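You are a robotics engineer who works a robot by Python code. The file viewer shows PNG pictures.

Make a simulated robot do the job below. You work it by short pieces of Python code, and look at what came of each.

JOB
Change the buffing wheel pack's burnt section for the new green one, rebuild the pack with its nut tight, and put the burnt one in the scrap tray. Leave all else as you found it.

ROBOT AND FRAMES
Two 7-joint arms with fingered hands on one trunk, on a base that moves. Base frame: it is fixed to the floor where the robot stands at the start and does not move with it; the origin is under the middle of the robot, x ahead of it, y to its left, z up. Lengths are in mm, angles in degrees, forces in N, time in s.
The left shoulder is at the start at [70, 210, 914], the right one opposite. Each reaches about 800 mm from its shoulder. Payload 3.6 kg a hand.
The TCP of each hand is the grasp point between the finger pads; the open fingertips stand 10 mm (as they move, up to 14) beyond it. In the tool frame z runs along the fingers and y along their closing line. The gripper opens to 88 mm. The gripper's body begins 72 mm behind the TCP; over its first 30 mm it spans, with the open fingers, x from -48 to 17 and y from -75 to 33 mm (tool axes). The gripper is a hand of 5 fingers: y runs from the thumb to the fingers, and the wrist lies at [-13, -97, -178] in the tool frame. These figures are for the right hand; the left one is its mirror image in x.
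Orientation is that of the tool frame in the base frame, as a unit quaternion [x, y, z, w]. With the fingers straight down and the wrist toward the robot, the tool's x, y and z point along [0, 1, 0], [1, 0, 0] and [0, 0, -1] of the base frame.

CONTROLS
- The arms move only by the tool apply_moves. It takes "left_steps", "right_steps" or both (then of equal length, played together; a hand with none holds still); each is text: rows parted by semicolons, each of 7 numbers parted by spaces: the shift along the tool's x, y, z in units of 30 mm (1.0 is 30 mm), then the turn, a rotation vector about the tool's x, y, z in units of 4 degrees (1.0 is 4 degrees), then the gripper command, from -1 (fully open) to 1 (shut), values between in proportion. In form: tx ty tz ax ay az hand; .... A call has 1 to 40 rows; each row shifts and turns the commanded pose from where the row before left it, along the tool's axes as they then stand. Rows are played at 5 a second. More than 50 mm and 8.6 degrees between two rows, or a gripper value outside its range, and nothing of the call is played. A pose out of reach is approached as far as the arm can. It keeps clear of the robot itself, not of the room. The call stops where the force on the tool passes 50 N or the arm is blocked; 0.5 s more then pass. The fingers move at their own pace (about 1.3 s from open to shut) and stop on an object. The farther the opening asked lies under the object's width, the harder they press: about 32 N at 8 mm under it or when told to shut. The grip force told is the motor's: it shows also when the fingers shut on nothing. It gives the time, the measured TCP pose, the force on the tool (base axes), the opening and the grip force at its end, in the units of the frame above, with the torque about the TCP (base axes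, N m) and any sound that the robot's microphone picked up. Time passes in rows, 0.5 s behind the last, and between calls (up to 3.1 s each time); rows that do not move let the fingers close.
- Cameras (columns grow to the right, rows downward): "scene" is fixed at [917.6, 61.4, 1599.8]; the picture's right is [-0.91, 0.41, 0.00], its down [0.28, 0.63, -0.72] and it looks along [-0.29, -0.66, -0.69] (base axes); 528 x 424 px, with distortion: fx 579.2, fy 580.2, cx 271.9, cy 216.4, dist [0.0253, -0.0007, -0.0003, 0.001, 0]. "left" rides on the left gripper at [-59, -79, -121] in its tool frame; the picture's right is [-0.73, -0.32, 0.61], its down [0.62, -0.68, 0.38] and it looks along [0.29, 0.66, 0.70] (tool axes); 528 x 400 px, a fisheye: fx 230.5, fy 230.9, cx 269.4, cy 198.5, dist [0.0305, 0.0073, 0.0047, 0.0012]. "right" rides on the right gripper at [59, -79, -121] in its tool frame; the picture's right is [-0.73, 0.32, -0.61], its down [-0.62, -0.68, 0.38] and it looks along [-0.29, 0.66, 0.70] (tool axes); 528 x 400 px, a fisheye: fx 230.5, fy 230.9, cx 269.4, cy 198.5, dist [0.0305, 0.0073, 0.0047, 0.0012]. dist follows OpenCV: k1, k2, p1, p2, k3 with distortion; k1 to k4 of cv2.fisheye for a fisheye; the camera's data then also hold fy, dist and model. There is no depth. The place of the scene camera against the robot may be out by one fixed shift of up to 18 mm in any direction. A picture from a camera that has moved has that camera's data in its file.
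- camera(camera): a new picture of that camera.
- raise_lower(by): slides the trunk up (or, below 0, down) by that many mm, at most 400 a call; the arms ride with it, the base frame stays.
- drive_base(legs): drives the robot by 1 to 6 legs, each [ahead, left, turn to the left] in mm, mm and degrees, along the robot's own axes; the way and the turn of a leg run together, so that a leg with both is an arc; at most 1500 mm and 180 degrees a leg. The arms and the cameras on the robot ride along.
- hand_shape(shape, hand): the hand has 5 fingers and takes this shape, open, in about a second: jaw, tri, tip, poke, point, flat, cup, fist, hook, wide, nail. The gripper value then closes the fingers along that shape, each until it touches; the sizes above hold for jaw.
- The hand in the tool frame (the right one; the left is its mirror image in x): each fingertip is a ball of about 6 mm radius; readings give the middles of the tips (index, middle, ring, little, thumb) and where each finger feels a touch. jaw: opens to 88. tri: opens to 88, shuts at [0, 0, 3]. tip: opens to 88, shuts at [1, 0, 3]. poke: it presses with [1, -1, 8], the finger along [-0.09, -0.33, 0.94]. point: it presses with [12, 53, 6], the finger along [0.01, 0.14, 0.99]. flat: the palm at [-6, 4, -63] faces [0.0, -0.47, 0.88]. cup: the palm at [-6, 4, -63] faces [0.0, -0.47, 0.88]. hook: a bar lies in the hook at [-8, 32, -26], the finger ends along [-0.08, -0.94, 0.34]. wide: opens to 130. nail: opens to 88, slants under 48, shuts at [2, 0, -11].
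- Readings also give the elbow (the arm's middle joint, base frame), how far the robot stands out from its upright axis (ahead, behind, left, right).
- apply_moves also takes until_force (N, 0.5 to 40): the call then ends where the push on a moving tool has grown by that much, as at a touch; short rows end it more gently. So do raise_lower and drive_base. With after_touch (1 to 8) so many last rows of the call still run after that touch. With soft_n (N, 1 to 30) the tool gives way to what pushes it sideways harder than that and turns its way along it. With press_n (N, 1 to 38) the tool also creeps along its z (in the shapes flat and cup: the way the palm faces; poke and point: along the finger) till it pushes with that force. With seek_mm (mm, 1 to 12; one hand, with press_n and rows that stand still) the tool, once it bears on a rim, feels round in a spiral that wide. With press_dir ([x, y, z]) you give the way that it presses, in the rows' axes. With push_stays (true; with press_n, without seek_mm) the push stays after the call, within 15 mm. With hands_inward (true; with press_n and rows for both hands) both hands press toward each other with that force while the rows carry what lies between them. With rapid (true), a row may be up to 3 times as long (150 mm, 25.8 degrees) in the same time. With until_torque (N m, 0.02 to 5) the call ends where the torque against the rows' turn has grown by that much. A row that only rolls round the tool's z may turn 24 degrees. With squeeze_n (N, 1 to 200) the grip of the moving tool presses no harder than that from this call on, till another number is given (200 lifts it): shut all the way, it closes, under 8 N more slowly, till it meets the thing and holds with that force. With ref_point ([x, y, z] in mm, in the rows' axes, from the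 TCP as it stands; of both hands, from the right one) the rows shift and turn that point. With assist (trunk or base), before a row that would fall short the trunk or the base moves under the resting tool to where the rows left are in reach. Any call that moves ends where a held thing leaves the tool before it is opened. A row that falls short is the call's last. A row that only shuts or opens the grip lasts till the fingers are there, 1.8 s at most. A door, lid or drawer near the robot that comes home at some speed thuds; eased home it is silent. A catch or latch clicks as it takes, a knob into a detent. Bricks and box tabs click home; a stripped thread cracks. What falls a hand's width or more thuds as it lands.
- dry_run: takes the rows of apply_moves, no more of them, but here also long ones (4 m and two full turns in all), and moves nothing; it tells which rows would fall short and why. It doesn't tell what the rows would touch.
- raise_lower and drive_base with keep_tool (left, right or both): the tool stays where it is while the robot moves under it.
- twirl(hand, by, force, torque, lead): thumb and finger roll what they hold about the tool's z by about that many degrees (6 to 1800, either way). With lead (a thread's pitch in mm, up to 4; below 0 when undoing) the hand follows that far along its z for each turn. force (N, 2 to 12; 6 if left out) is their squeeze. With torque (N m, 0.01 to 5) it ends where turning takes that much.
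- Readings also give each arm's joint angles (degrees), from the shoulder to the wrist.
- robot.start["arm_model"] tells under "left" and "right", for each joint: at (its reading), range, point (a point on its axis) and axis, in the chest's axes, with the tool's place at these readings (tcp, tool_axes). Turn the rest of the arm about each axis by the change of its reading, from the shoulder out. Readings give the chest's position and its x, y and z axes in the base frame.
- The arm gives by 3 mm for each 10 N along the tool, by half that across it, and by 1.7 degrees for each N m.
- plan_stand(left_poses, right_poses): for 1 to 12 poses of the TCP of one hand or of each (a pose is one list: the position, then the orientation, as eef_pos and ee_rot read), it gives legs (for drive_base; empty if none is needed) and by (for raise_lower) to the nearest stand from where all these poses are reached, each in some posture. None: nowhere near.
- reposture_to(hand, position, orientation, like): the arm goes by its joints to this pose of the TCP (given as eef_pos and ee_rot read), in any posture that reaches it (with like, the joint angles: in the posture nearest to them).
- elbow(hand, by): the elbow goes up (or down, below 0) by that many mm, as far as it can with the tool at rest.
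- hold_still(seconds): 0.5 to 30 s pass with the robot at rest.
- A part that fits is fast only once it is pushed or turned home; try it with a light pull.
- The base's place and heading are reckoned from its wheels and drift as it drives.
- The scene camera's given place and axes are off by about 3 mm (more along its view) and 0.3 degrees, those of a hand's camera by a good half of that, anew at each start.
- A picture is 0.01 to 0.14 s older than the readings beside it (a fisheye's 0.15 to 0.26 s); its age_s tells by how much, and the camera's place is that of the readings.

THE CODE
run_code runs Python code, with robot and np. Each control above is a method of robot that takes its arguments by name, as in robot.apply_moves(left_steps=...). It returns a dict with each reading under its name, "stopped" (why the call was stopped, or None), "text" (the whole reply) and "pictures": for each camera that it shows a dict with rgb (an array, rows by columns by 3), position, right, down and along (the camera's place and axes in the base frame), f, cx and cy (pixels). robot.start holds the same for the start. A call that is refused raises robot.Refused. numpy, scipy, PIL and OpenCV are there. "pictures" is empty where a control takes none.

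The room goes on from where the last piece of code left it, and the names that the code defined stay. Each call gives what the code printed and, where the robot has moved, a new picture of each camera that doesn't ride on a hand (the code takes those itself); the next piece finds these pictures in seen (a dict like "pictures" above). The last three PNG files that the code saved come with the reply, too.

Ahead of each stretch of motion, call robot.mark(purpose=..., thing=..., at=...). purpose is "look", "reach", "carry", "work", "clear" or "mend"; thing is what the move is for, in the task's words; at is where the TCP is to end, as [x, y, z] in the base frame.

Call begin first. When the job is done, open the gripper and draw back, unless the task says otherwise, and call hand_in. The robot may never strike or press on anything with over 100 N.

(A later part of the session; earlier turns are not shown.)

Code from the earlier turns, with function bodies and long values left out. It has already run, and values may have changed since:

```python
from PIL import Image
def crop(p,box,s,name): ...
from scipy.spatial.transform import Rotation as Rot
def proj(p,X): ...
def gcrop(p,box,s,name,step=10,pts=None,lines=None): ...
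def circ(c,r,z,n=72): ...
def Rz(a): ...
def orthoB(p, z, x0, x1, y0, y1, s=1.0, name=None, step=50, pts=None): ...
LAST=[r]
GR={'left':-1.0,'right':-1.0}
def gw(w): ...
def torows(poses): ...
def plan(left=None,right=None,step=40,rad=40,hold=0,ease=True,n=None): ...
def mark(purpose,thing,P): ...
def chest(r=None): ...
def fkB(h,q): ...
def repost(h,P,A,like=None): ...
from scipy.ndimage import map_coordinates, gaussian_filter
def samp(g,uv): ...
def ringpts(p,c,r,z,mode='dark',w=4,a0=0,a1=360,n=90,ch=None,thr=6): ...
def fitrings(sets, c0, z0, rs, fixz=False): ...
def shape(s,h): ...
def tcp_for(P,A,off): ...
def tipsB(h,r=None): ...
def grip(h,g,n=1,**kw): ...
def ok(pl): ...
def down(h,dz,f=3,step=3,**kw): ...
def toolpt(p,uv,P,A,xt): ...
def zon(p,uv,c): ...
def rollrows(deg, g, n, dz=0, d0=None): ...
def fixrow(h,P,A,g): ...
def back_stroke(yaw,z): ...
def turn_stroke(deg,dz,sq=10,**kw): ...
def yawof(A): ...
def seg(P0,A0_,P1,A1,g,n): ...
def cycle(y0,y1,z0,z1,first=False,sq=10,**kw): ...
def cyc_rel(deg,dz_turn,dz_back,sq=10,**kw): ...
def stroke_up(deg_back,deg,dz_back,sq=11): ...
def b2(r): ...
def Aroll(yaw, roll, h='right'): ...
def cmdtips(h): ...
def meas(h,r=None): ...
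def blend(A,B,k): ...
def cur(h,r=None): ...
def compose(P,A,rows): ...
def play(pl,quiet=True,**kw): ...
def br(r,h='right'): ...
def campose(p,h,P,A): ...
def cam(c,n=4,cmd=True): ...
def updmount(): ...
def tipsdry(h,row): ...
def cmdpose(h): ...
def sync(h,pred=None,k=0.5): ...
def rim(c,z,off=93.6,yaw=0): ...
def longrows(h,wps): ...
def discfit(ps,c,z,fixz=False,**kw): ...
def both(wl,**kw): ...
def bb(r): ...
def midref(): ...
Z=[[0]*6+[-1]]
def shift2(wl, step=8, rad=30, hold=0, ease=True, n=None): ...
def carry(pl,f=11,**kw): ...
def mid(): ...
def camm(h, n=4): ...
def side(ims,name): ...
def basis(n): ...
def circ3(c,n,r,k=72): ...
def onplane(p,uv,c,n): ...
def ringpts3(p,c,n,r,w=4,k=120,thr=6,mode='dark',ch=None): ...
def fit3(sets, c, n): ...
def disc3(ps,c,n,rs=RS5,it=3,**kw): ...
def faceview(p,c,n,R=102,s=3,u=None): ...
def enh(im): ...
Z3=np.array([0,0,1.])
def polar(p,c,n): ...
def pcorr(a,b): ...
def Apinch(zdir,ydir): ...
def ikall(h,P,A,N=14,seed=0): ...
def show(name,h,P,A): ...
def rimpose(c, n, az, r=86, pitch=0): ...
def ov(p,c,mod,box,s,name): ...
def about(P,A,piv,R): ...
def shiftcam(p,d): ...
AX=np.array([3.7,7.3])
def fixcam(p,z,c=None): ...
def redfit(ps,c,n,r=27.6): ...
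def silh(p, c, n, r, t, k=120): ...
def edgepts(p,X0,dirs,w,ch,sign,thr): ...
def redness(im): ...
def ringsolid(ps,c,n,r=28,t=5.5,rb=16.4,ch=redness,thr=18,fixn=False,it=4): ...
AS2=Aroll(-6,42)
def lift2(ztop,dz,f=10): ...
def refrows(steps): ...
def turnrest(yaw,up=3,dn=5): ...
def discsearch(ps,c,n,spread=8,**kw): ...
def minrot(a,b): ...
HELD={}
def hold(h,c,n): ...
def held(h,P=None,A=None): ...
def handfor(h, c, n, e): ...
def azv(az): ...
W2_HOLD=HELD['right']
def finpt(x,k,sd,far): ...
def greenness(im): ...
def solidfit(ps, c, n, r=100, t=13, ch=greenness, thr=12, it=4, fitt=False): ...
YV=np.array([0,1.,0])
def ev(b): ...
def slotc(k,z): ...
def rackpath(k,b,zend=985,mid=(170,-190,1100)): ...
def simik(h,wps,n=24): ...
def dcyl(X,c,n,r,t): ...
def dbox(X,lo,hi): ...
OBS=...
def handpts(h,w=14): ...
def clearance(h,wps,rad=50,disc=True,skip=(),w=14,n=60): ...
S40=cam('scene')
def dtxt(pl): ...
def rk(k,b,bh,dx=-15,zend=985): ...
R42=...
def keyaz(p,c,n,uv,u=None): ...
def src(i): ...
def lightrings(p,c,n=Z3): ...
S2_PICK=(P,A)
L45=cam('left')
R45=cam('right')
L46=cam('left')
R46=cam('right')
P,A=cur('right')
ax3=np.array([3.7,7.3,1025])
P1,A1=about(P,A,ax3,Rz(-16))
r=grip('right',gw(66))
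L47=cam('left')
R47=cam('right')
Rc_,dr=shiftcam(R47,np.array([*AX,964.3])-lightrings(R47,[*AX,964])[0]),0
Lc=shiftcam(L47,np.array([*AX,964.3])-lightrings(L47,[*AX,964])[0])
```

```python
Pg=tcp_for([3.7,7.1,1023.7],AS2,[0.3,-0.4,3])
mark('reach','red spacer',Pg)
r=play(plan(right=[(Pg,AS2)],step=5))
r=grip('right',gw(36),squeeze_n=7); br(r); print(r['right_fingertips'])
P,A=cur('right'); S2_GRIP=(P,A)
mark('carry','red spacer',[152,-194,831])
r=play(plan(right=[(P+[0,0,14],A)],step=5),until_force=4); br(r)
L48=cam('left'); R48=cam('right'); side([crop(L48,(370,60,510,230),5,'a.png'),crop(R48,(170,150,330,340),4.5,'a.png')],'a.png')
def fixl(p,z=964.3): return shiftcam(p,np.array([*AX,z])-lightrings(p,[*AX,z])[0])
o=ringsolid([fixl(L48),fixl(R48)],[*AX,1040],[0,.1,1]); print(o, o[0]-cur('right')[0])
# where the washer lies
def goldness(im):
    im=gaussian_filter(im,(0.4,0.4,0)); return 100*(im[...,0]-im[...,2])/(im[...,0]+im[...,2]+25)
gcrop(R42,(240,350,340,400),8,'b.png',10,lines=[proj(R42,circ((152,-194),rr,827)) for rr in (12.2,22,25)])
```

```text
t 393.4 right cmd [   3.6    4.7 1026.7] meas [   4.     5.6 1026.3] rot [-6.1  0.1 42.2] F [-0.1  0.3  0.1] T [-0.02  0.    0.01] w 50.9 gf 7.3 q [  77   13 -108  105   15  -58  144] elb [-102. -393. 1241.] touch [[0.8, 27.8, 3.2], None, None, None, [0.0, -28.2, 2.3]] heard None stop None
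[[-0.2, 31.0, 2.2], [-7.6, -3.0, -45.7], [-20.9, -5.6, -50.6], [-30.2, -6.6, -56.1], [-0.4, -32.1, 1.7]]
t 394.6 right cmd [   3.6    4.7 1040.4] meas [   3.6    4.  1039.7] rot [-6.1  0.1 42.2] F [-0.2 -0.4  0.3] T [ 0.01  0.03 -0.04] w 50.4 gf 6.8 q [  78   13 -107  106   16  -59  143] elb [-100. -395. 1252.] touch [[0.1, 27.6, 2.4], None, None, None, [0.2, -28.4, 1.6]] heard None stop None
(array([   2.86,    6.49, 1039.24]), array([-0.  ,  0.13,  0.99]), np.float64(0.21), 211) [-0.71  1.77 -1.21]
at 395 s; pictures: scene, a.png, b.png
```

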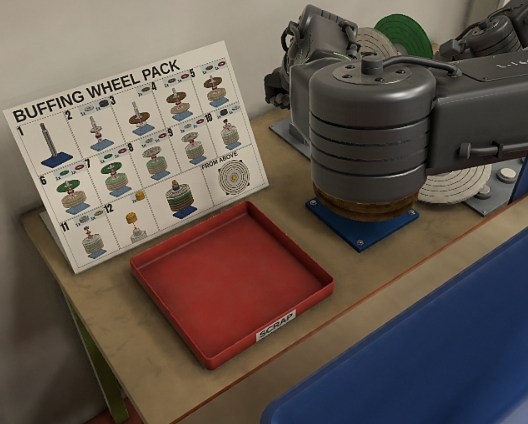

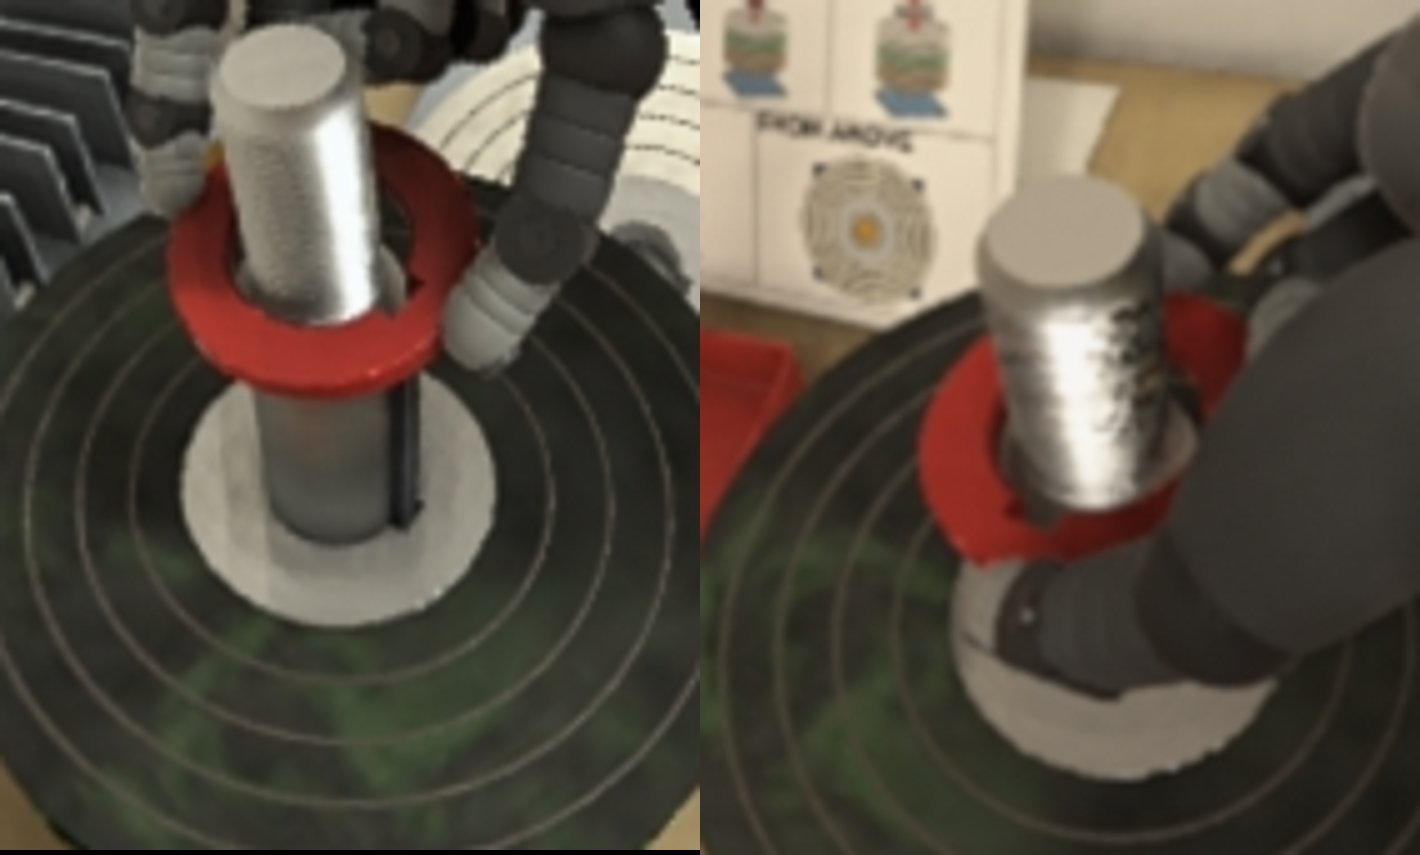

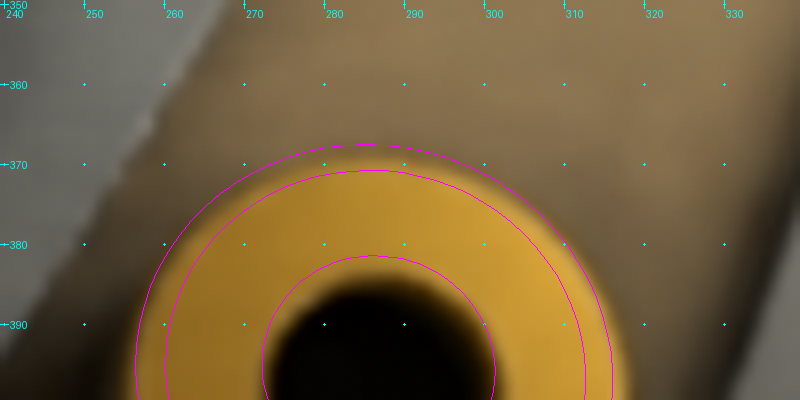

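```python
P,A=cur('right'); RING=(A.T@(o[0]-P),A.T@o[1])   # top centre and normal in the tool frame
def densehand(h,w):
    X=handpts(h,w); segs=[(0,1),(1,2),(2,3),(8,9),(9,10),(10,11),(12,13),(13,14),(14,15)]
    return np.vstack([X]+[np.linspace(X[i],X[j],5)[1:-1] for i,j in segs])
for yw in (-6,-30,-45,-55,-65):
    Aw=Aroll(yw,49); Pw=np.array([152,-192,832.5])-Aw@RING[0]
    X=Pw+densehand('right',66)@Aw.T
    w=[([*P[:2],1100],A),([30,-70,1105],blend(A,Aw,.15)),(Pw+[-25,0,120],Aw),(Pw,Aw)]
    oo=simik('right',w,12)
    print(yw,(Aw@RING[1]).round(2),{k:round(g(X).min()) for k,g in OBS.items() if g(X).min()<50},oo[-1],min(x[2] for x in oo),max(x[1] for x in oo))
    print('   ',dtxt(plan(right=w,step=35))[:120])
```

```text
-6 [-0.02  0.01  1.  ] {'green': 50, 'fins': -8, 'W1': 1, 'bench': -31, 'W2': -6} (array([  54,   18, -104,   42,   53,   12,   88]), 0, 40, array([-155., -416., 1138.])) 14 0
    every row is in reach
-30 [-0.01  0.01  1.  ] {'green': 45, 'fins': 4, 'W1': 0, 'bench': -31, 'W2': -6} (array([ 24,   9, -38,  58, -12, -18, 103]), 0, 32, array([-249., -384., 1051.])) 12 0
    every row is in reach
-45 [-0.01  0.01  1.  ] {'fins': 17, 'W1': 8, 'bench': -31, 'W2': -3} (array([ 19,   1, -29,  59, -39, -29, 122]), 0, 24, array([-268., -341., 1040.])) 11 0
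    every row is in reach
-55 [-0.01  0.02  1.  ] {'fins': 22, 'W1': 15, 'bench': -31, 'W2': 0} (array([ 20,  -4, -28,  56, -51, -37, 134]), 0, 19, array([-268., -317., 1042.])) 8 0
    every row is in reach
-65 [-0.    0.02  1.  ] {'pack': 29, 'fins': 28, 'W1': 19, 'bench': -31, 'W2': 7} (array([ 22,  -8, -28,  50, -58, -46, 145]), 0, 15, array([-259., -294., 1051.])) 3 0
    every row is in reach
at 395 s; pictures: scene
```

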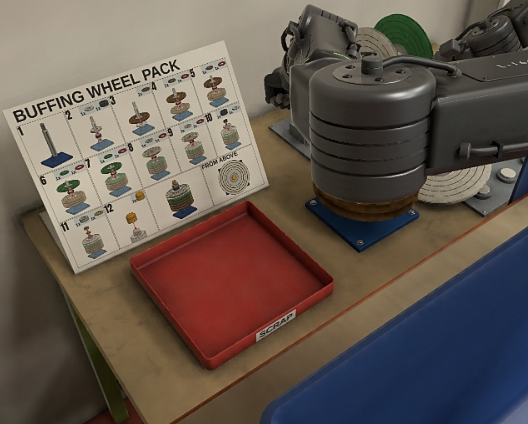

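```python
P,A=cur('right'); Aw=Aroll(-6,48)
tgc=np.array([61.9,-462,0])+Rz(-6)@[0,-15,0]; tgc[2]=832.3+5.5
Pw=tgc-Aw@RING[0]; print(Pw,Aw@RING[1])
mark('carry','red spacer',Pw)
w=[([*P[:2],1104],A),([8,-60,1108],A),([20,-220,1075],blend(A,Aw,.5)),(Pw+[0,0,100],Aw),(Pw+[0,0,12],Aw)]
cl=clearance('right',w,rad=25,disc=False,w=56,skip=('bench',)); print(cl)
r=play(plan(right=[([*P[:2],1100],A)],step=14),until_force=5); br(r)
pl=plan(right=w[1:],rad=60,step=34)
if r['stopped'] is None and ok(pl):
    r=play(pl); br(r)
    R49=cam('right'); P,A=cur('right')
    gcrop(R49,(170,170,330,330),6,'a.png',0,lines=[proj(R49,circ((61.9,-462),28,832.3)),proj(R49,circ3(P+A@RING[0],A@RING[1],28))])
```

```text
[  61.03 -478.8   838.83] [-0.01  0.02  1.  ]
{('hand', 'arbor'): (24, np.float64(0.0)), ('hand', 'pack'): (42, np.float64(0.0))}
t 397.7 right cmd [   3.6    4.7 1099.7] meas [   4.     5.8 1099.6] rot [-6.1  0.1 42.2] F [-0.8  0.2 -0.1] T [ 0.01 -0.01 -0.01] w 50.4 gf 7.4 q [  85   14 -103  111   25  -62  140] elb [ -94. -399. 1286.] touch [[0.4, 28.1, 3.5], None, None, None, [0.0, -27.4, 1.2]] heard None stop None
t 402.8 right cmd [  61.2 -478.9  850.7] meas [  62.1 -479.2  849.4] rot [-6.2  0.  47.7] F [-0.1  0.3  0.6] T [ 0.    0.02 -0.02] w 51.5 gf 7.1 q [ 47  55 -96  56  19  31 111] elb [-249. -589. 1176.] touch [[0.2, 27.7, 3.2], None, None, None, [-1.0, -28.4, 2.5]] heard None stop None
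at 403 s; pictures: scene, a.png
```

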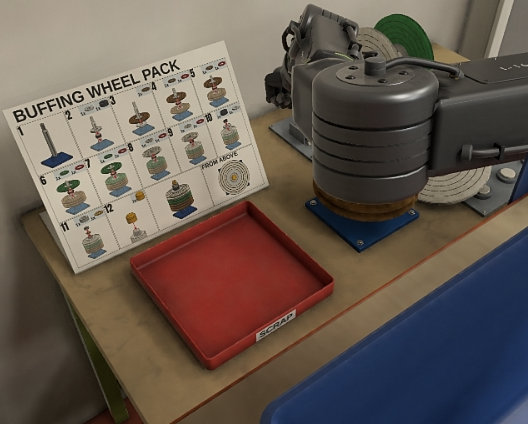

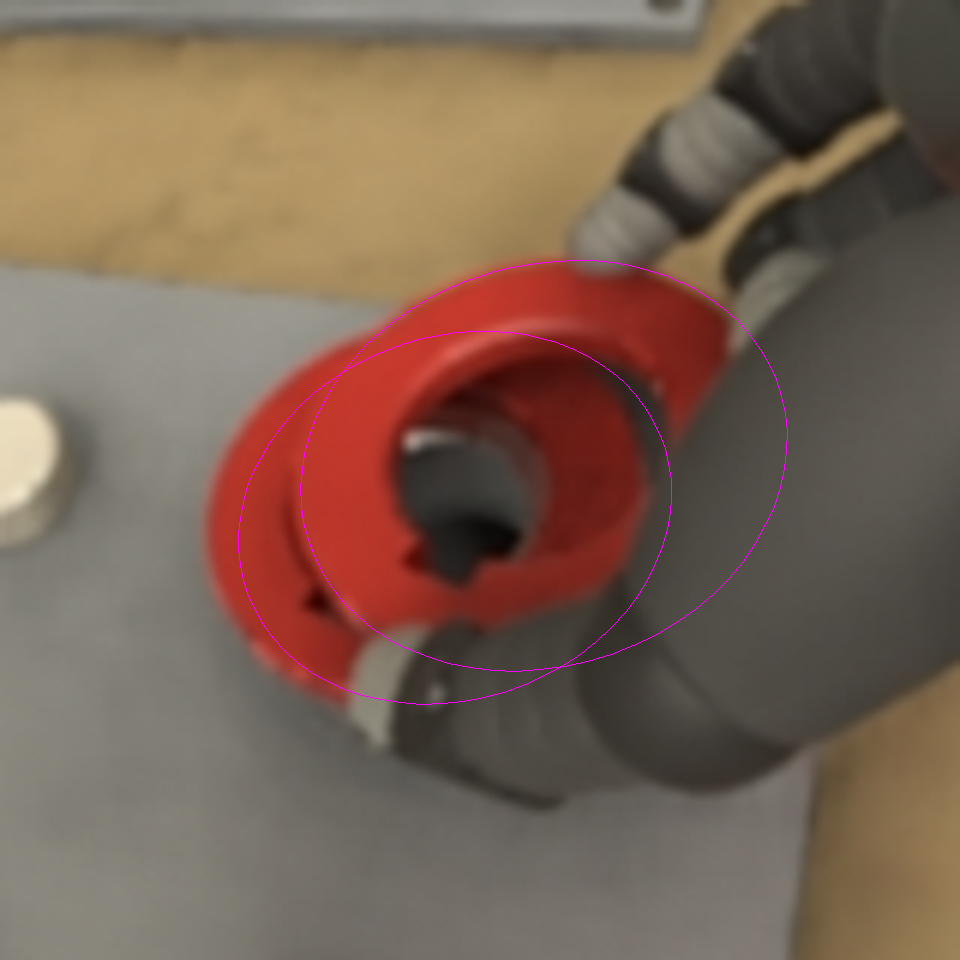

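```python
P,A=cur('right')
r=play(plan(right=[(P+[0.3,3.2,-7],A)],step=4))
r=down('right',9,f=1.8,step=1.5); br(r)
R50=cam('right'); P,A=cur('right')
gcrop(R50,(170,170,330,330),6,'a.png',0,lines=[proj(R50,circ((61.9,-459),28,832.3)),proj(R50,circ3(P+A@RING[0],A@RING[1],28))])
for nm,g in (('L',rim(AX,964-7.5+24,104)['left']),('R',rim(AX,964-7.5+24,104)['right'])): print(nm,g[0])
print(cur('left')[0],LAST[0]['left_joint angles'])
```

```text
t 405.2 right cmd [  61.7 -475.9  839.6] meas [  61.7 -476.   838.8] rot [-6.1 -0.1 47.7] F [-0.3 -0.4  1.8] T [ 0.01 -0.01  0.  ] w 51.5 gf 7.0 q [ 46  53 -95  54  19  32 110] elb [-245. -581. 1168.] touch [[0.1, 27.6, 3.5], None, None, None, [-0.2, -27.5, 3.6]] heard None stop stopped in row 5 (right hand): the force on the tool changed by as much as was asked; the commanded pose now lies on the row's line, as far along as the tool got
L [  4.   111.56 981.98]
R [  4.   -96.96 981.98]
[  14.93  170.12 1079.87] [108.0, 77.7, -120.9, 117.9, 66.5, -43.8, 34.8]
at 405 s; pictures: scene, a.png
```

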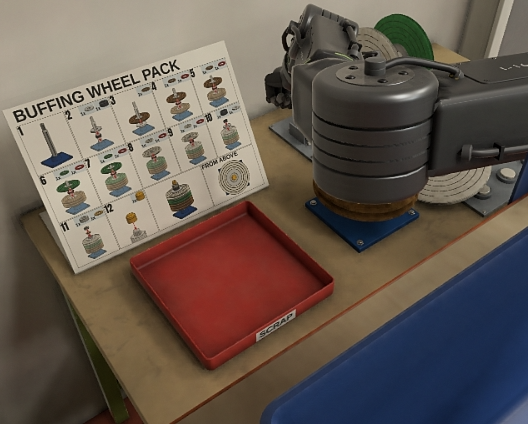

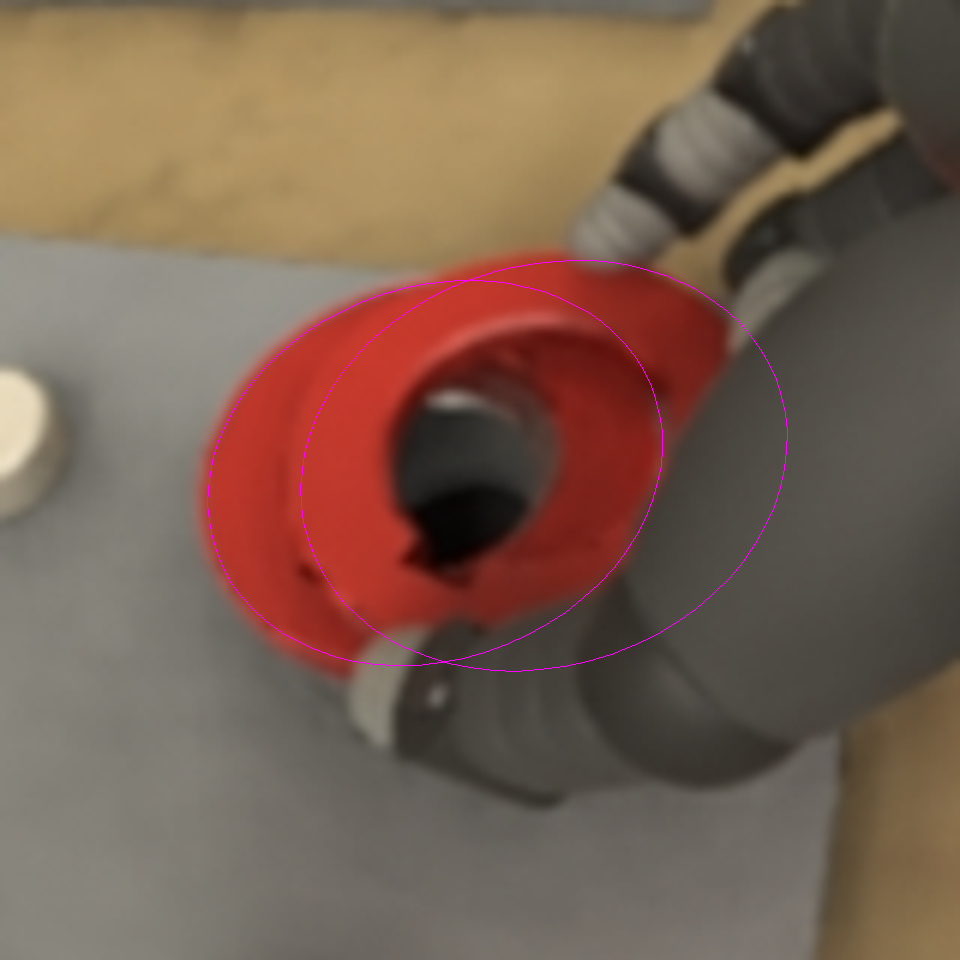

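```python
S2_POSE=cur('right'); P,A=S2_POSE
mark('clear','red spacer',P+[0,0,70])
r=grip('right',gw(70)); R51=cam('right'); S2_REF=R51
g=rim(AX,990,103)
wr=[(P+[0,0,70],A),([25,-260,1000],Aroll(0,22)),(*g['right'],-1)]; wl=[(*g['left'],-1)]
print(clearance('right',wr,rad=60,disc=False,w=80,skip=('bench',)),clearance('left',wl,disc=False,w=88))
pl=plan(right=wr,left=wl,rad=60)
if ok(pl):
    mark('reach','burnt section',rim(AX,957)['right'][0])
    r=play(pl); bb(r)
    R52=cam('right'); L52=cam('left'); side([gcrop(R51,(170,170,330,330),4,'a.png',0),crop(L52,(0,0,528,400),1.6,'a.png')],'a.png')
    print([lightrings(p,[*AX,964])[0] for p in (L52,R52)])
```

```text
{('hand', 'pack'): (22, np.float64(1.0))} {('hand', 'pack'): (22, np.float64(1.0))}
t 411.1 left cmd [  4.  110.5 991.7] meas [  5.  109.4 991.6] rot [  0.2   0.1 -10.3] F [-0.4 -0.1  0.3] T [ 0.    0.   -0.01] w 82.1 gf 0.2 q [  87   69 -118  119   35  -40   82] elb [-274.  345. 1298.] touch None heard None stop None
t 411.1 right cmd [  3.2 -96.3 992.2] meas [  2.3 -96.3 991.1] rot [-0.   0.1  9.9] F [-0.6  0.   0.1] T [-0.03 -0.05 -0.01] w 83.2 gf 0.2 q [  88   14 -117  108   37  -67  118] elb [ -92. -406. 1295.] touch None heard None stop None
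   tips L [[0.4, 49.7, 1.8], [-0.1, -50.4, 0.3]] R [[-0.9, 49.9, 3.4], [0.5, -49.5, 1.3]]
[array([  3.54,   6.57, 962.96]), array([  2.46,   7.6 , 964.21])]
at 411 s; pictures: scene, a.png
```

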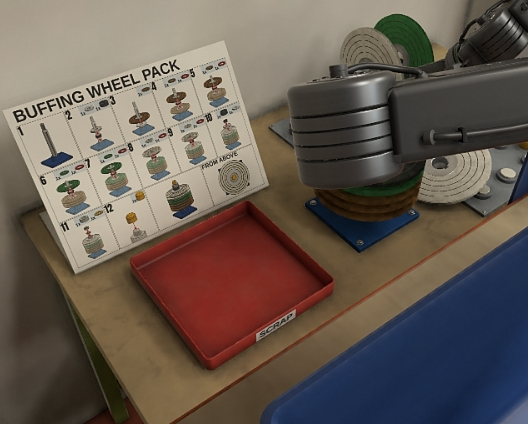

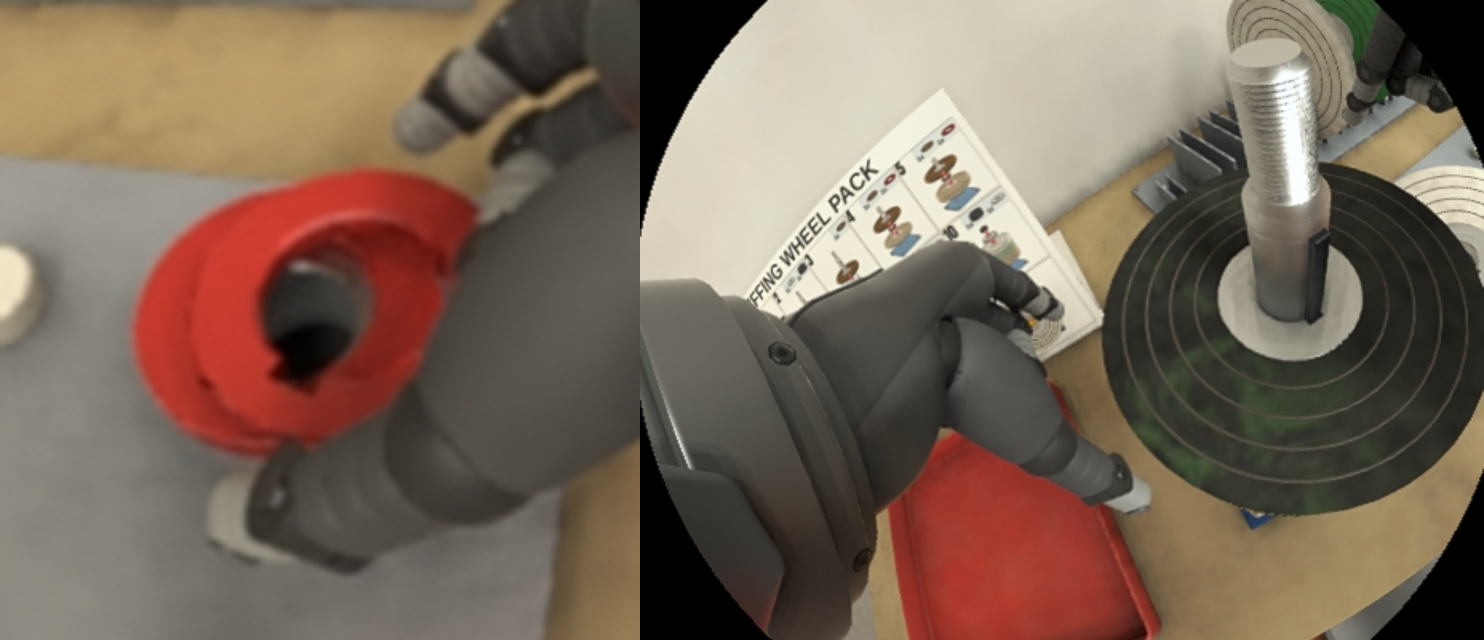

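```python
zt=964-7.5
r=play(both([rim(AX,zt+7,100),rim(AX,zt,97),rim(AX,zt,92.5)],step=10,rad=6))
r=carry({'left':Z*8,'right':Z*8},10); bb(r)
mark('work','burnt section',rim(AX,zt+73)['right'][0])
r=carry(shift2([(0,0,73)],step=6),10); bb(r)
L53=camm('left',2); R53=camm('right',2); print([lightrings(p,[*AX,1037]) for p in (L53,R53)])
side([crop(L53,(198,0,528,400),2.2,'b.png'),crop(R53,(0,0,330,400),2.2,'b.png')],'b.png')
```

```text
t 415.3 left cmd [  4.3  95.5 958.6] meas [  4.5  98.  958.4] rot [  0.4  -0.  -10. ] F [-0.1  6.9  0.2] T [-0.03 -0.    0.  ] w 77.3 gf 0.0 q [  82   65 -117  116   27  -40   89] elb [-258.  334. 1283.] touch [[-4.0, 46.0, -3.9], None, None, None, [-3.0, -47.6, -1.9]] heard None stop None
t 415.3 right cmd [  4.5 -80.  957.3] meas [  6.  -83.5 957.8] rot [-0.1  0.1  9.8] F [-0.4 -8.2  0.5] T [0.04 0.   0.08] w 88.2 gf 0.0 q [  84   11 -118  102   34  -65  120] elb [ -96. -385. 1271.] touch [[4.3, 45.0, -5.9], None, None, None, [3.0, -46.5, -4.2]] heard None stop None
   tips L [[0.7, 50.2, 1.4], [0.5, -50.8, 1.4]] R [[0.0, 49.6, 1.9], [-2.3, -51.0, 1.1]]
t 419.3 left cmd [   4.1   95.7 1031.7] meas [   5.3   99.2 1030.9] rot [ 0.8  0.1 -9.9] F [ 2.8 10.8 -2.2] T [0.02 0.08 0.17] w 74.2 gf 0.0 q [  92   70 -115  124   42  -46   78] elb [-278.  345. 1308.] touch [[-4.4, 43.0, -0.6], None, None, None, [-1.6, -46.0, 1.3]] heard None stop None
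t 419.3 right cmd [   3.9  -81.  1030.9] meas [   6.2  -82.9 1029.6] rot [-0.4 -0.1  9.8] F [  2.5 -11.5  -0.6] T [ 0.01 -0.05 -0.14] w 74.6 gf 0.0 q [  91   14 -112  109   42  -71  116] elb [ -92. -400. 1311.] touch [[2.2, 42.1, -0.4], None, None, None, [0.8, -47.8, -0.4]] heard None stop None
   tips L [[-0.6, 44.8, 3.2], [2.5, -47.9, 1.2]] R [[-0.1, 45.6, 3.4], [-3.5, -49.5, -0.4]]
[(array([   0.57,    5.66, 1035.31]), array([-0.02,  0.  ,  1.  ]), np.float64(0.16760581382488127), 446), (array([  -1.44,    8.56, 1035.81]), array([-0.02,  0.  ,  1.  ]), np.float64(0.17033449460673467), 455)]
at 420 s; pictures: scene, b.png
```

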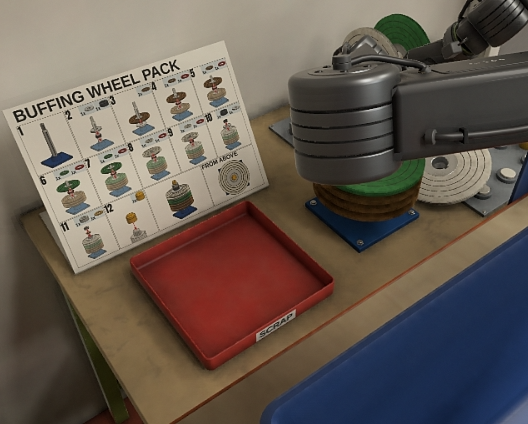

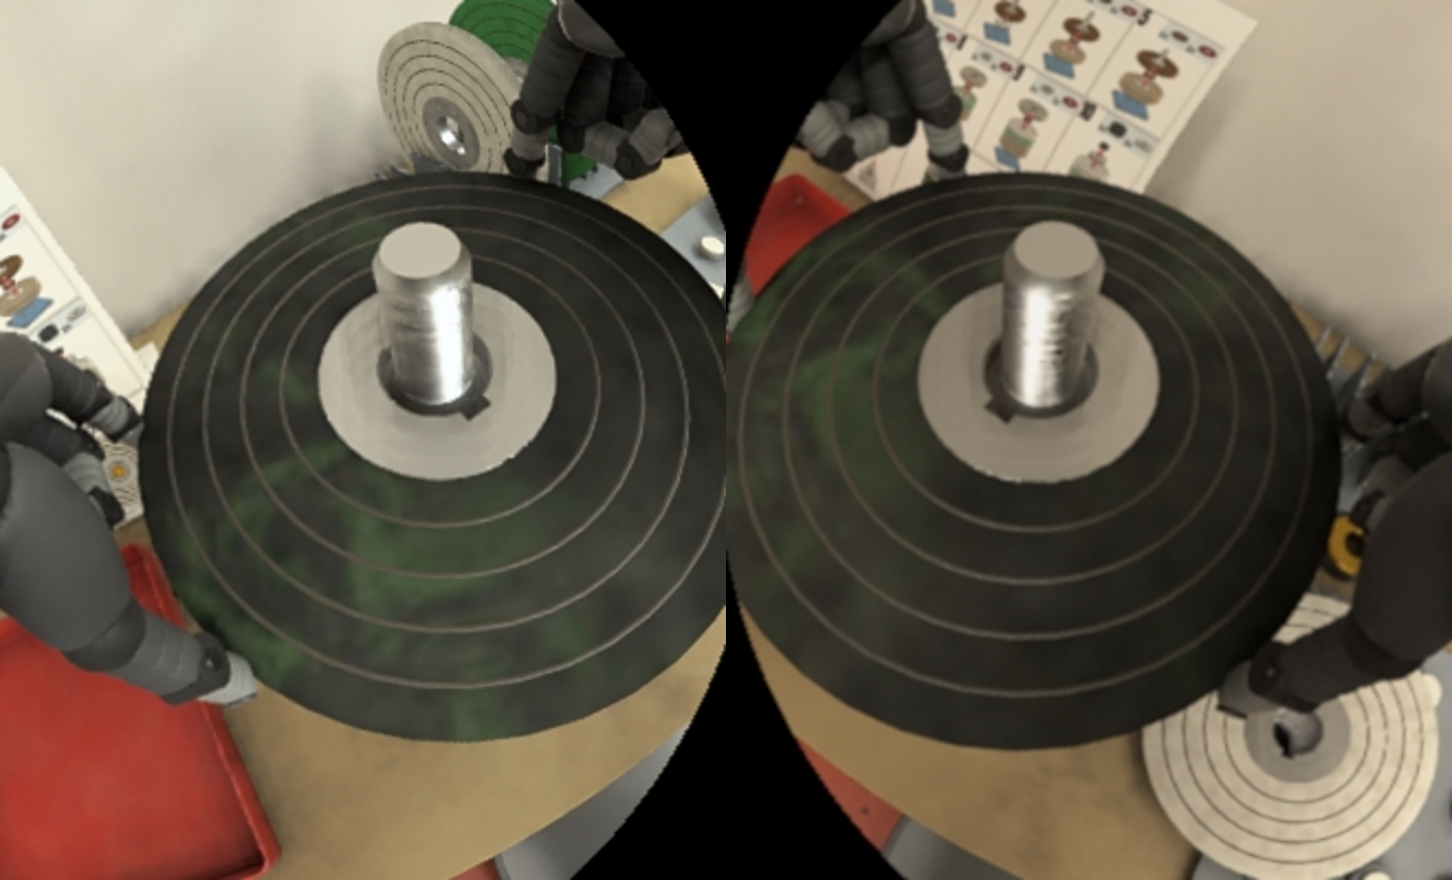

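```python
st=[((1.0,0,1.7),0)]*2+[((0,0,0),-3)]*4+[((0,0,-5/3),0)]*3
pl,dr=refrows(st)
if ok(dr):
    mark('work','burnt section',cur('right')[0]+[-18,2,-2])
    r=carry(pl,9); bb(r)
    L54=camm('left',2); R54=camm('right',2); print([lightrings(p,[*AX,1035]) for p in (L54,R54)])
    side([crop(L54,(198,0,528,400),2.2,'b.png'),crop(R54,(0,0,330,400),2.2,'b.png')],'b.png')
    orthoB(L52,836,-160,170,150,480,2.5,'a.png',step=50); orthoB(S40,836,-160,170,150,480,2.5,'c.png',step=50)
```

```text
t 424.0 left cmd [  24.4   95.2 1030.1] meas [  26.2   97.7 1031. ] rot [-11.6   0.1  -9.9] F [ 3.7  8.5 -0.1] T [-0.01 -0.06  0.07] w 71.7 gf 0.1 q [  94   68 -116  116   56  -36   57] elb [-265.  341. 1316.] touch [[-5.6, 41.8, 1.0], None, None, None, [-3.2, -46.3, 1.2]] heard None stop None
t 424.0 right cmd [ -12.7  -80.1 1029. ] meas [ -10.5  -83.1 1030.8] rot [-12.3  -0.1   9.9] F [  0.5 -11.1   0.2] T [-0.03  0.03 -0.15] w 75.3 gf 0.0 q [  89   10 -110  110   44  -82  127] elb [ -92. -380. 1300.] touch [[3.9, 42.7, -0.8], None, None, None, [2.0, -48.0, 1.5]] heard None stop None
   tips L [[-1.3, 42.9, 3.4], [1.6, -47.8, 0.0]] R [[0.0, 44.8, 2.9], [-3.5, -49.5, -0.4]]
[(array([   1.24,    5.46, 1033.67]), array([-0.02,  0.  ,  1.  ]), np.float64(0.16801688883221289), 445), (array([   0.24,   10.52, 1033.97]), array([-0.01, -0.  ,  1.  ]), np.float64(0.1742514209496484), 456)]
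at 424 s; pictures: scene, b.png, a.png, c.png
```

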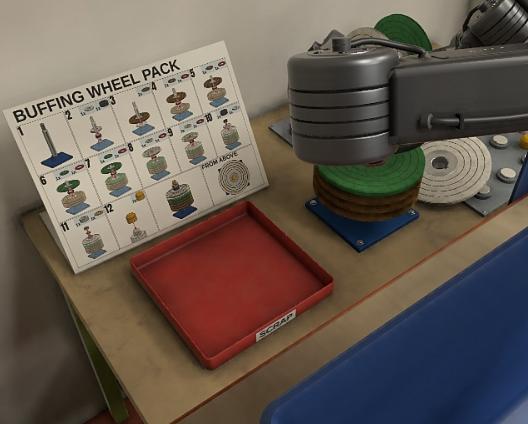

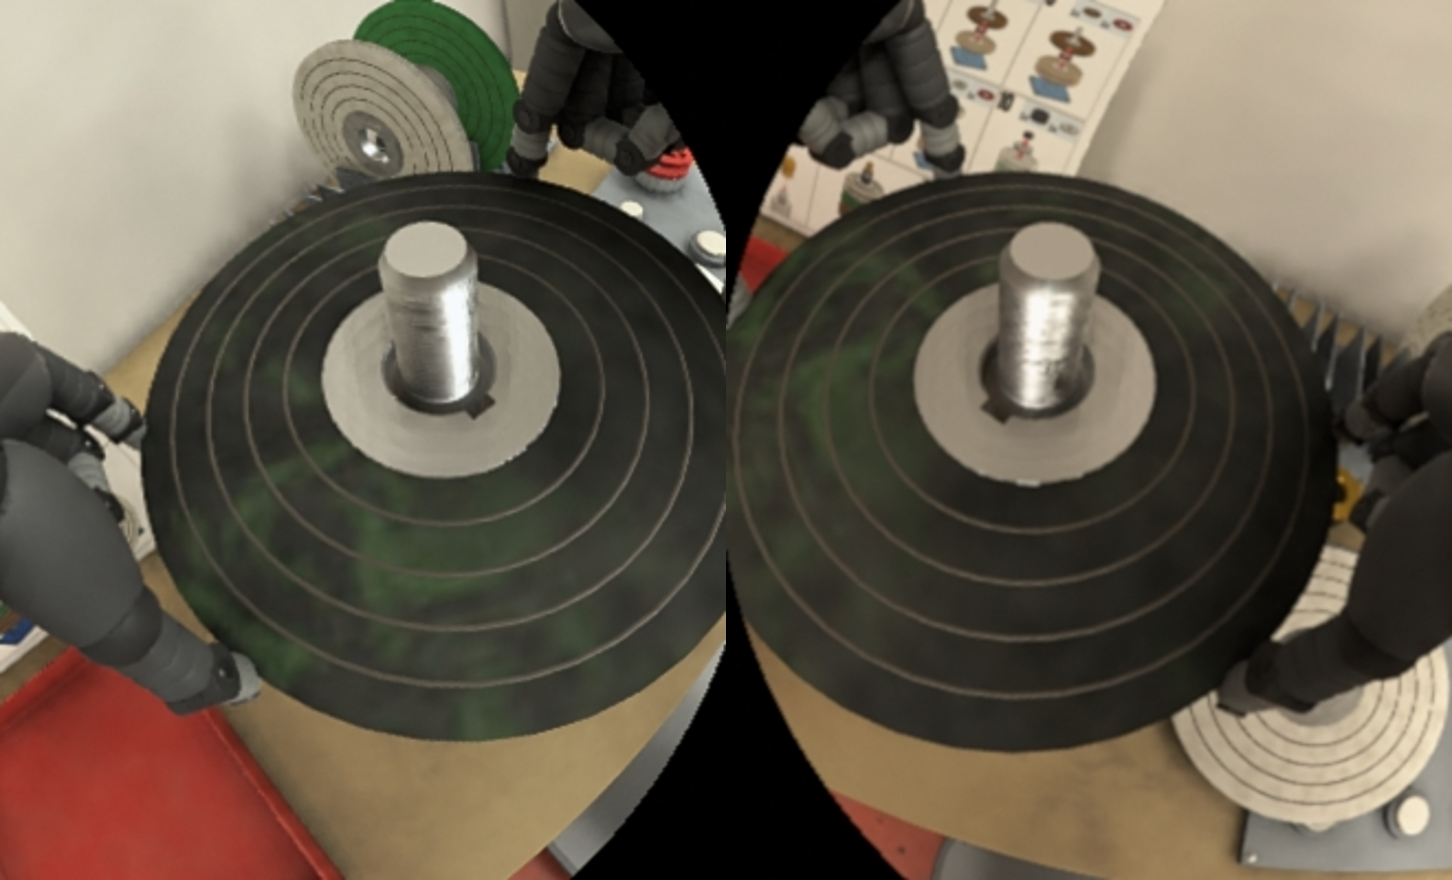

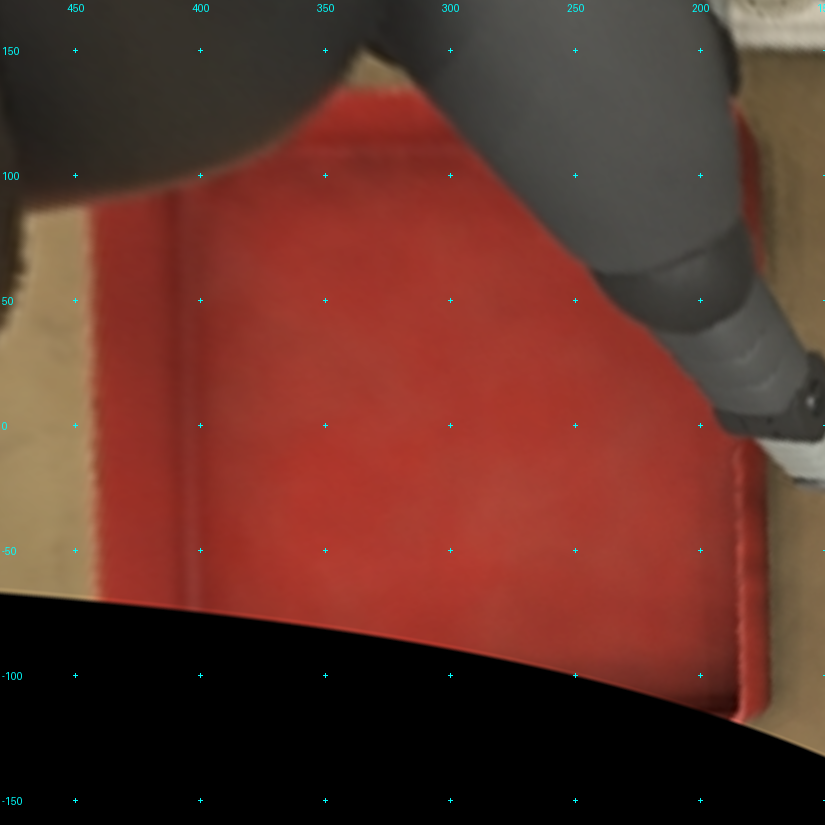

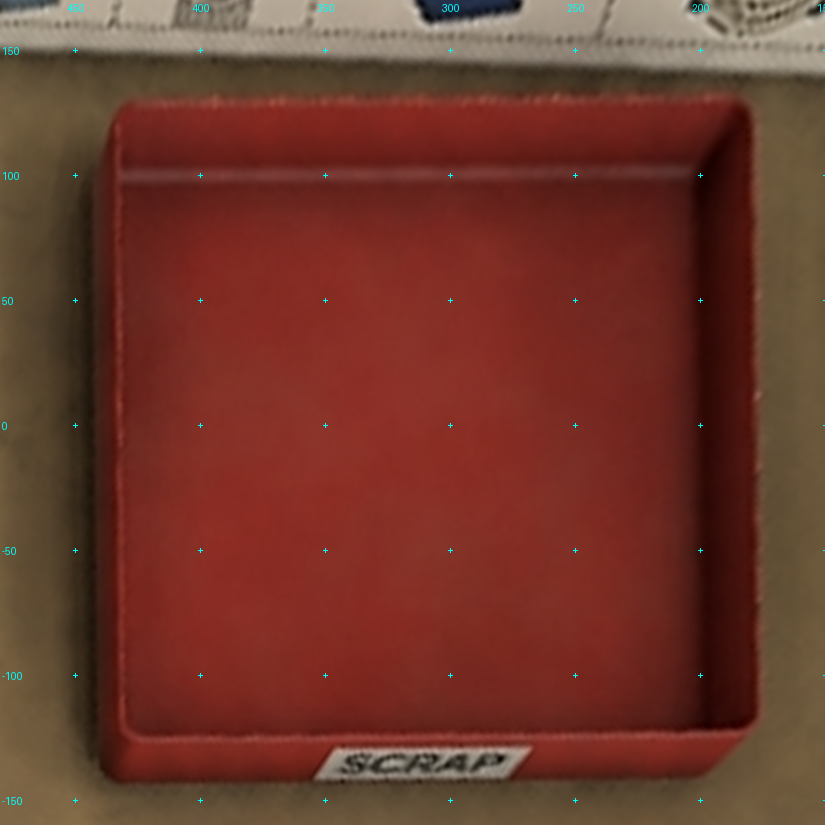

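```python
OBS['pack']=lambda X:dcyl(X,(*AX,(950+840)/2),Z3,100,950-840)
ql=np.array(LAST[0]['left_joint angles']); print(chest()[0])
Pl,Al=cur('left'); Pr,Ar=cur('right'); u=(Pl-Pr)/np.linalg.norm(Pl-Pr)
def discpose(h,c,n,e,HL):
    old=HELD.get(h); HELD[h]=HL; o=handfor(h,c,n,e)
    if old is not None: HELD[h]=old
    return o
HLs=(W2_HOLD[0]*[-1,1,1],W2_HOLD[1]*[-1,1,1])
def tilt(az,t): return Rot.from_rotvec(np.radians(t)*np.cross(azv(az),Z3)).as_matrix()   # raises the az side
for az in (90,110,130,150,170):
    Pp,Ap=rimpose([*AX,1027],Z3,az,r=150,pitch=8); Pg,_=rimpose([*AX,1027],Z3,az,r=87,pitch=8)
    w=[(Pl+u*14,Al),(Pl+u*65+[0,0,8],blend(Al,Ap,.25)),(Pp,Ap),(Pg,Ap),discpose('left',[*AX,1112],Z3,azv(az),HLs)]
    print(az,dtxt(plan(left=w,step=45))[:200])
    oo=simik('left',w,14); print('   ',oo[-3],oo[-1],min(x[2] for x in oo),max(x[1] for x in oo))
    for az2 in (135,160,180):
        T_=tilt(az2,20); w2=w+[discpose('left',[0,200,1112],Z3,azv((az+az2)/2),HLs),discpose('left',[15,313,950],T_@Z3,azv(az2),HLs),discpose('left',[15,313,853],T_@Z3,azv(az2),HLs)]
        oo=simik('left',w2,24); print('       tray',az2,oo[-1],min(x[2] for x in oo),max(x[1] for x in oo),min(x[3][0] for x in oo))
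```

```text
[-465.27 -145.61 1318.6 ]
90 every row is in reach
    (array([ 44,  62, -63,  70, 139, -76,  74]), 0, 5, array([-280.,  329., 1207.])) (array([ 38,  65, -49,  87, 138, -71,  85]), 0, 10, array([-298.,  338., 1213.])) 4 0
       tray 135 (array([  1,  52,  -1,  49, 111, -64,  75]), 0, 17, array([-373.,  309., 1129.])) 3 0 -419.0
       tray 160 (array([ 127,  111, -147,   95,  153,  -11,   79]), 307, 0, array([-465.,  359., 1241.])) 0 307 -465.0
       tray 180 (array([ 27,  80, -89, 100, 138,  28, 126]), 0, 26, array([-368.,  365., 1246.])) 0 70 -495.0
110 every row is in reach
    (array([  8,  79, -39,  99, 147, -46,  78]), 0, 17, array([-371.,  365., 1242.])) (array([ -2,  74, -16, 111, 134, -43,  96]), 0, 30, array([-380.,  360., 1225.])) 17 0
       tray 135 (array([  1,  52,  -1,  49, 110, -65,  75]), 0, 16, array([-373.,  308., 1127.])) 12 0 -443.0
       tray 160 (array([-22,  34,  24,  84,  80, -48, 114]), 0, 33, array([-472.,  247., 1079.])) 20 0 -504.0
       tray 180 (array([-15,   5,  40, 100,  44, -55, 130]), 0, 26, array([-460.,  109., 1019.])) 17 0 -530.0
130 every row is in reach
    (array([  55,   92, -106,  118,  164,  -17,   33]), 155, 0, array([-395.,  375., 1301.])) (array([-56,  85,  21, 131, 143,  -4,  94]), 0, 10, array([-400.,  374., 1287.])) 0 155
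       tray 135 (array([  1,  51,   0,  49, 110, -65,  76]), 0, 16, array([-373.,  307., 1127.])) 0 141 -491.0
       tray 160 (array([-22,  33,  25,  84,  79, -49, 113]), 0, 32, array([-471.,  243., 1075.])) 0 172 -524.0
       tray 180 (array([-15,   4,  40, 100,  44, -55, 130]), 0, 26, array([-459.,  108., 1018.])) 0 171 -546.0
150 left hand would fall short: row 25, 26 (row 25: joint 4 at its end (1 is at the shoulder); short by 8.0 mm and 0.0 degrees; the last pose is in reach with the trunk moved by 50.0 mm; with assist the r
    (array([ 19,  89, -83, 138, 123,  32, 108]), 0, 6, array([-390.,  374., 1287.])) (array([ 30,  86, -76, 144, 151,  37,  88]), 30, 0, array([-374.,  372., 1278.])) 0 30
       tray 135 (array([-66, 123, -10,  69,  73,  58, 172]), 343, 0, array([-245.,  331., 1357.])) 0 343 -418.0
       tray 160 (array([-66, 110,   6,  89,  91,  38, 172]), 268, 0, array([-293.,  356., 1335.])) 0 268 -430.0
       tray 180 (array([ 10,  80, -70, 100, 140,  26, 121]), 0, 24, array([-380.,  364., 1239.])) 0 15 -424.0
170 left hand would fall short: row 23, 26, 27, 28 (row 23: joint 4 at its end (1 is at the shoulder); short by 8.0 mm and 5.0 degrees; the last pose is in reach with the trunk moved by 50.0 mm; with assi
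    (array([-51, -12,   4, 144,  30, -40, 136]), 17, 0, array([-614.,    3., 1106.])) (array([-37, -16,  -4, 144,   9, -53, 151]), 95, 0, array([-555.,  -22., 1067.])) 0 95
       tray 135 (array([  1,  51,   1,  49, 108, -65,  76]), 0, 16, array([-373.,  306., 1125.])) 0 90 -607.0
       tray 160 (array([-20,  30,  28,  84,  77, -52, 112]), 0, 29, array([-467.,  233., 1067.])) 0 88 -612.0
       tray 180 (array([-15,   4,  40, 100,  44, -56, 129]), 0, 25, array([-457.,  106., 1018.])) 0 101 -615.0
at 434 s; pictures: scene
```

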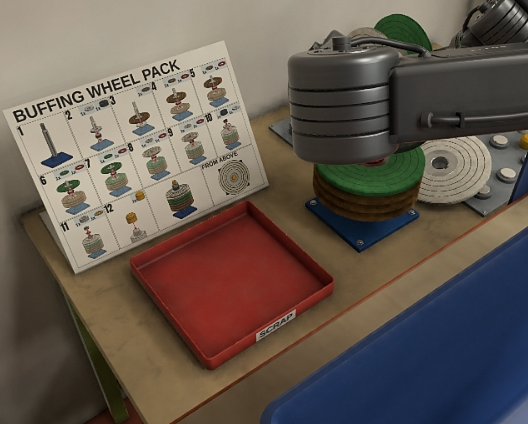

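```python
cg=np.array([264.5,-334.3,909])
cands=[(k,v) for k,v in list(globals().items()) if isinstance(v,dict) and 'rgb' in v and 'hand' in v and k[0] in 'LR' and k[1:].isdigit()]
sc=[]
for k,p in cands:
    d=p['position']-cg; dist=np.linalg.norm(d); uv=proj(p,cg)
    if 0<uv[0]<528 and 0<uv[1]<400 and (cg-p['position'])@p['along']>0: sc.append((round(dist),k,round(d[1]/dist,2),uv.round()))
print(sorted(sc,key=lambda s:s[0]))
ims=[]
for s_ in sorted([s_ for s_ in sc if abs(s_[2])>0.3],key=lambda s:s[0])[:12]:
    p=globals()[s_[1]]; cc=cg if s_[2]>0 else cg-[0,14,0]
    im=Image.fromarray(faceview(p,cc,YV,R=42,s=4,u=Z3)); 
    from PIL import ImageDraw
    ImageDraw.Draw(im).text((3,3),s_[1]+str(s_[2]),fill=(255,255,0)); ims.append(im)
Wd=ims[0].width; sheet=Image.new('RGB',(Wd*4,Wd*3))
for i,im in enumerate(ims): sheet.paste(im,((i%4)*Wd,(i//4)*Wd))
sheet.save('a.png')
```

```text
[(248, 'R42', np.float64(0.79), array([267., 191.])), (255, 'R16', np.float64(0.6), array([482., 245.])), (295, 'R41', np.float64(0.66), array([257., 238.])), (326, 'R39', np.float64(-0.01), array([213., 311.])), (329, 'R30', np.float64(-0.48), array([201.,  57.])), (332, 'R29', np.float64(-0.47), array([203.,  65.])), (345, 'R50', np.float64(-0.53), array([193.,  76.])), (345, 'R51', np.float64(-0.53), array([193.,  76.])), (349, 'R49', np.float64(-0.53), array([193.,  84.])), (365, 'R40', np.float64(-0.03), array([213., 317.])), (425, 'R21', np.float64(0.04), array([343.,  47.])), (441, 'L21', np.float64(0.28), array([265.,   1.])), (460, 'R22', np.float64(-0.03), array([289.,  92.])), (469, 'L22', np.float64(0.2), array([284.,  70.])), (472, 'R43', np.float64(0.52), array([494., 223.])), (476, 'R23', np.float64(0.53), array([497., 222.])), (479, 'R44', np.float64(0.6), array([528., 208.])),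 (484, 'R45', np.float64(0.6), array([523., 213.])), (487, 'R52', np.float64(0.57), array([387., 210.])), (488, 'R24', np.float64(0.59), array([520., 218.])), (493, 'R25', np.float64(0.58), array([516., 221.])), (495, 'R31', np.float64(0.56), array([380., 214.])), (496, 'R18', np.float64(0.58), array([388., 215.])), (507, 'R17', np.float64(0.54), array([370., 220.])), (507, 'R19', np.float64(0.57), array([379., 220.])), (507, 'R26', np.float64(0.57), array([506., 231.])), (508, 'R46', np.float64(0.57), array([506., 231.])), (511, 'R32', np.float64(0.56), array([376., 221.])), (511, 'R53', np.float64(0.56), array([377., 221.])), (525, 'R33', np.float64(0.58), array([359., 185.])), (525, 'R54', np.float64(0.58), array([359., 185.])), (526, 'R27', np.float64(0.59), array([465., 186.])), (526, 'R47', np.float64(0.59), array([465., 185.])), (530, 'R28', np.float64(0.59), array([463., 190.])), (531, 'R48', np.float64(0.58), array([463., 191.])), (550, 'R20', np.float64(0.52), array([353., 235.])), (565, 'L18', np.float64(0.7), array([428.,  28.])), (571, 'L52', np.float64(0.71), array([433.,  23.])), (575, 'L19', np.float64(0.69), array([429.,  39.])), (578, 'L32', np.float64(0.68), array([429.,  42.])), (579, 'L31', np.float64(0.7), array([433.,  31.])), (579, 'L53', np.float64(0.68), array([430.,  42.])), (580, 'L33', np.float64(0.71), array([389.,  44.])), (580, 'L54', np.float64(0.71), array([390.,  45.])), (591, 'L17', np.float64(0.69), array([433.,  43.])), (592, 'L23', np.float64(0.69), array([434.,  42.])), (592, 'L24', np.float64(0.69), array([434.,  42.])), (592, 'L25', np.float64(0.69), array([434.,  42.])), (592, 'L26', np.float64(0.69), array([434.,  42.])), (592, 'L27', np.float64(0.69), array([434.,  42.])), (592, 'L28', np.float64(0.69), array([434.,  42.])), (614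, 'L20', np.float64(0.64), array([432.,  71.])), (648, 'L34', np.float64(0.72), array([395.,  19.])), (648, 'L35', np.float64(0.72), array([395.,  19.])), (648, 'L36', np.float64(0.72), array([395.,  19.])), (648, 'L37', np.float64(0.72), array([395.,  19.])), (648, 'L38', np.float64(0.72), array([395.,  19.])), (648, 'L39', np.float64(0.72), array([395.,  19.])), (648, 'L40', np.float64(0.72), array([395.,  19.])), (648, 'L41', np.float64(0.72), array([395.,  19.])), (648, 'L43', np.float64(0.72), array([395.,  19.])), (648, 'L44', np.float64(0.72), array([395.,  19.])), (648, 'L45', np.float64(0.72), array([395.,  19.])), (648, 'L46', np.float64(0.72), array([395.,  19.])), (648, 'L47', np.float64(0.72), array([395.,  19.])), (648, 'L48', np.float64(0.72), array([395.,  19.])), (685, 'L15', np.float64(0.74), array([390.,  28.]))]
at 434 s; pictures: a.png
```

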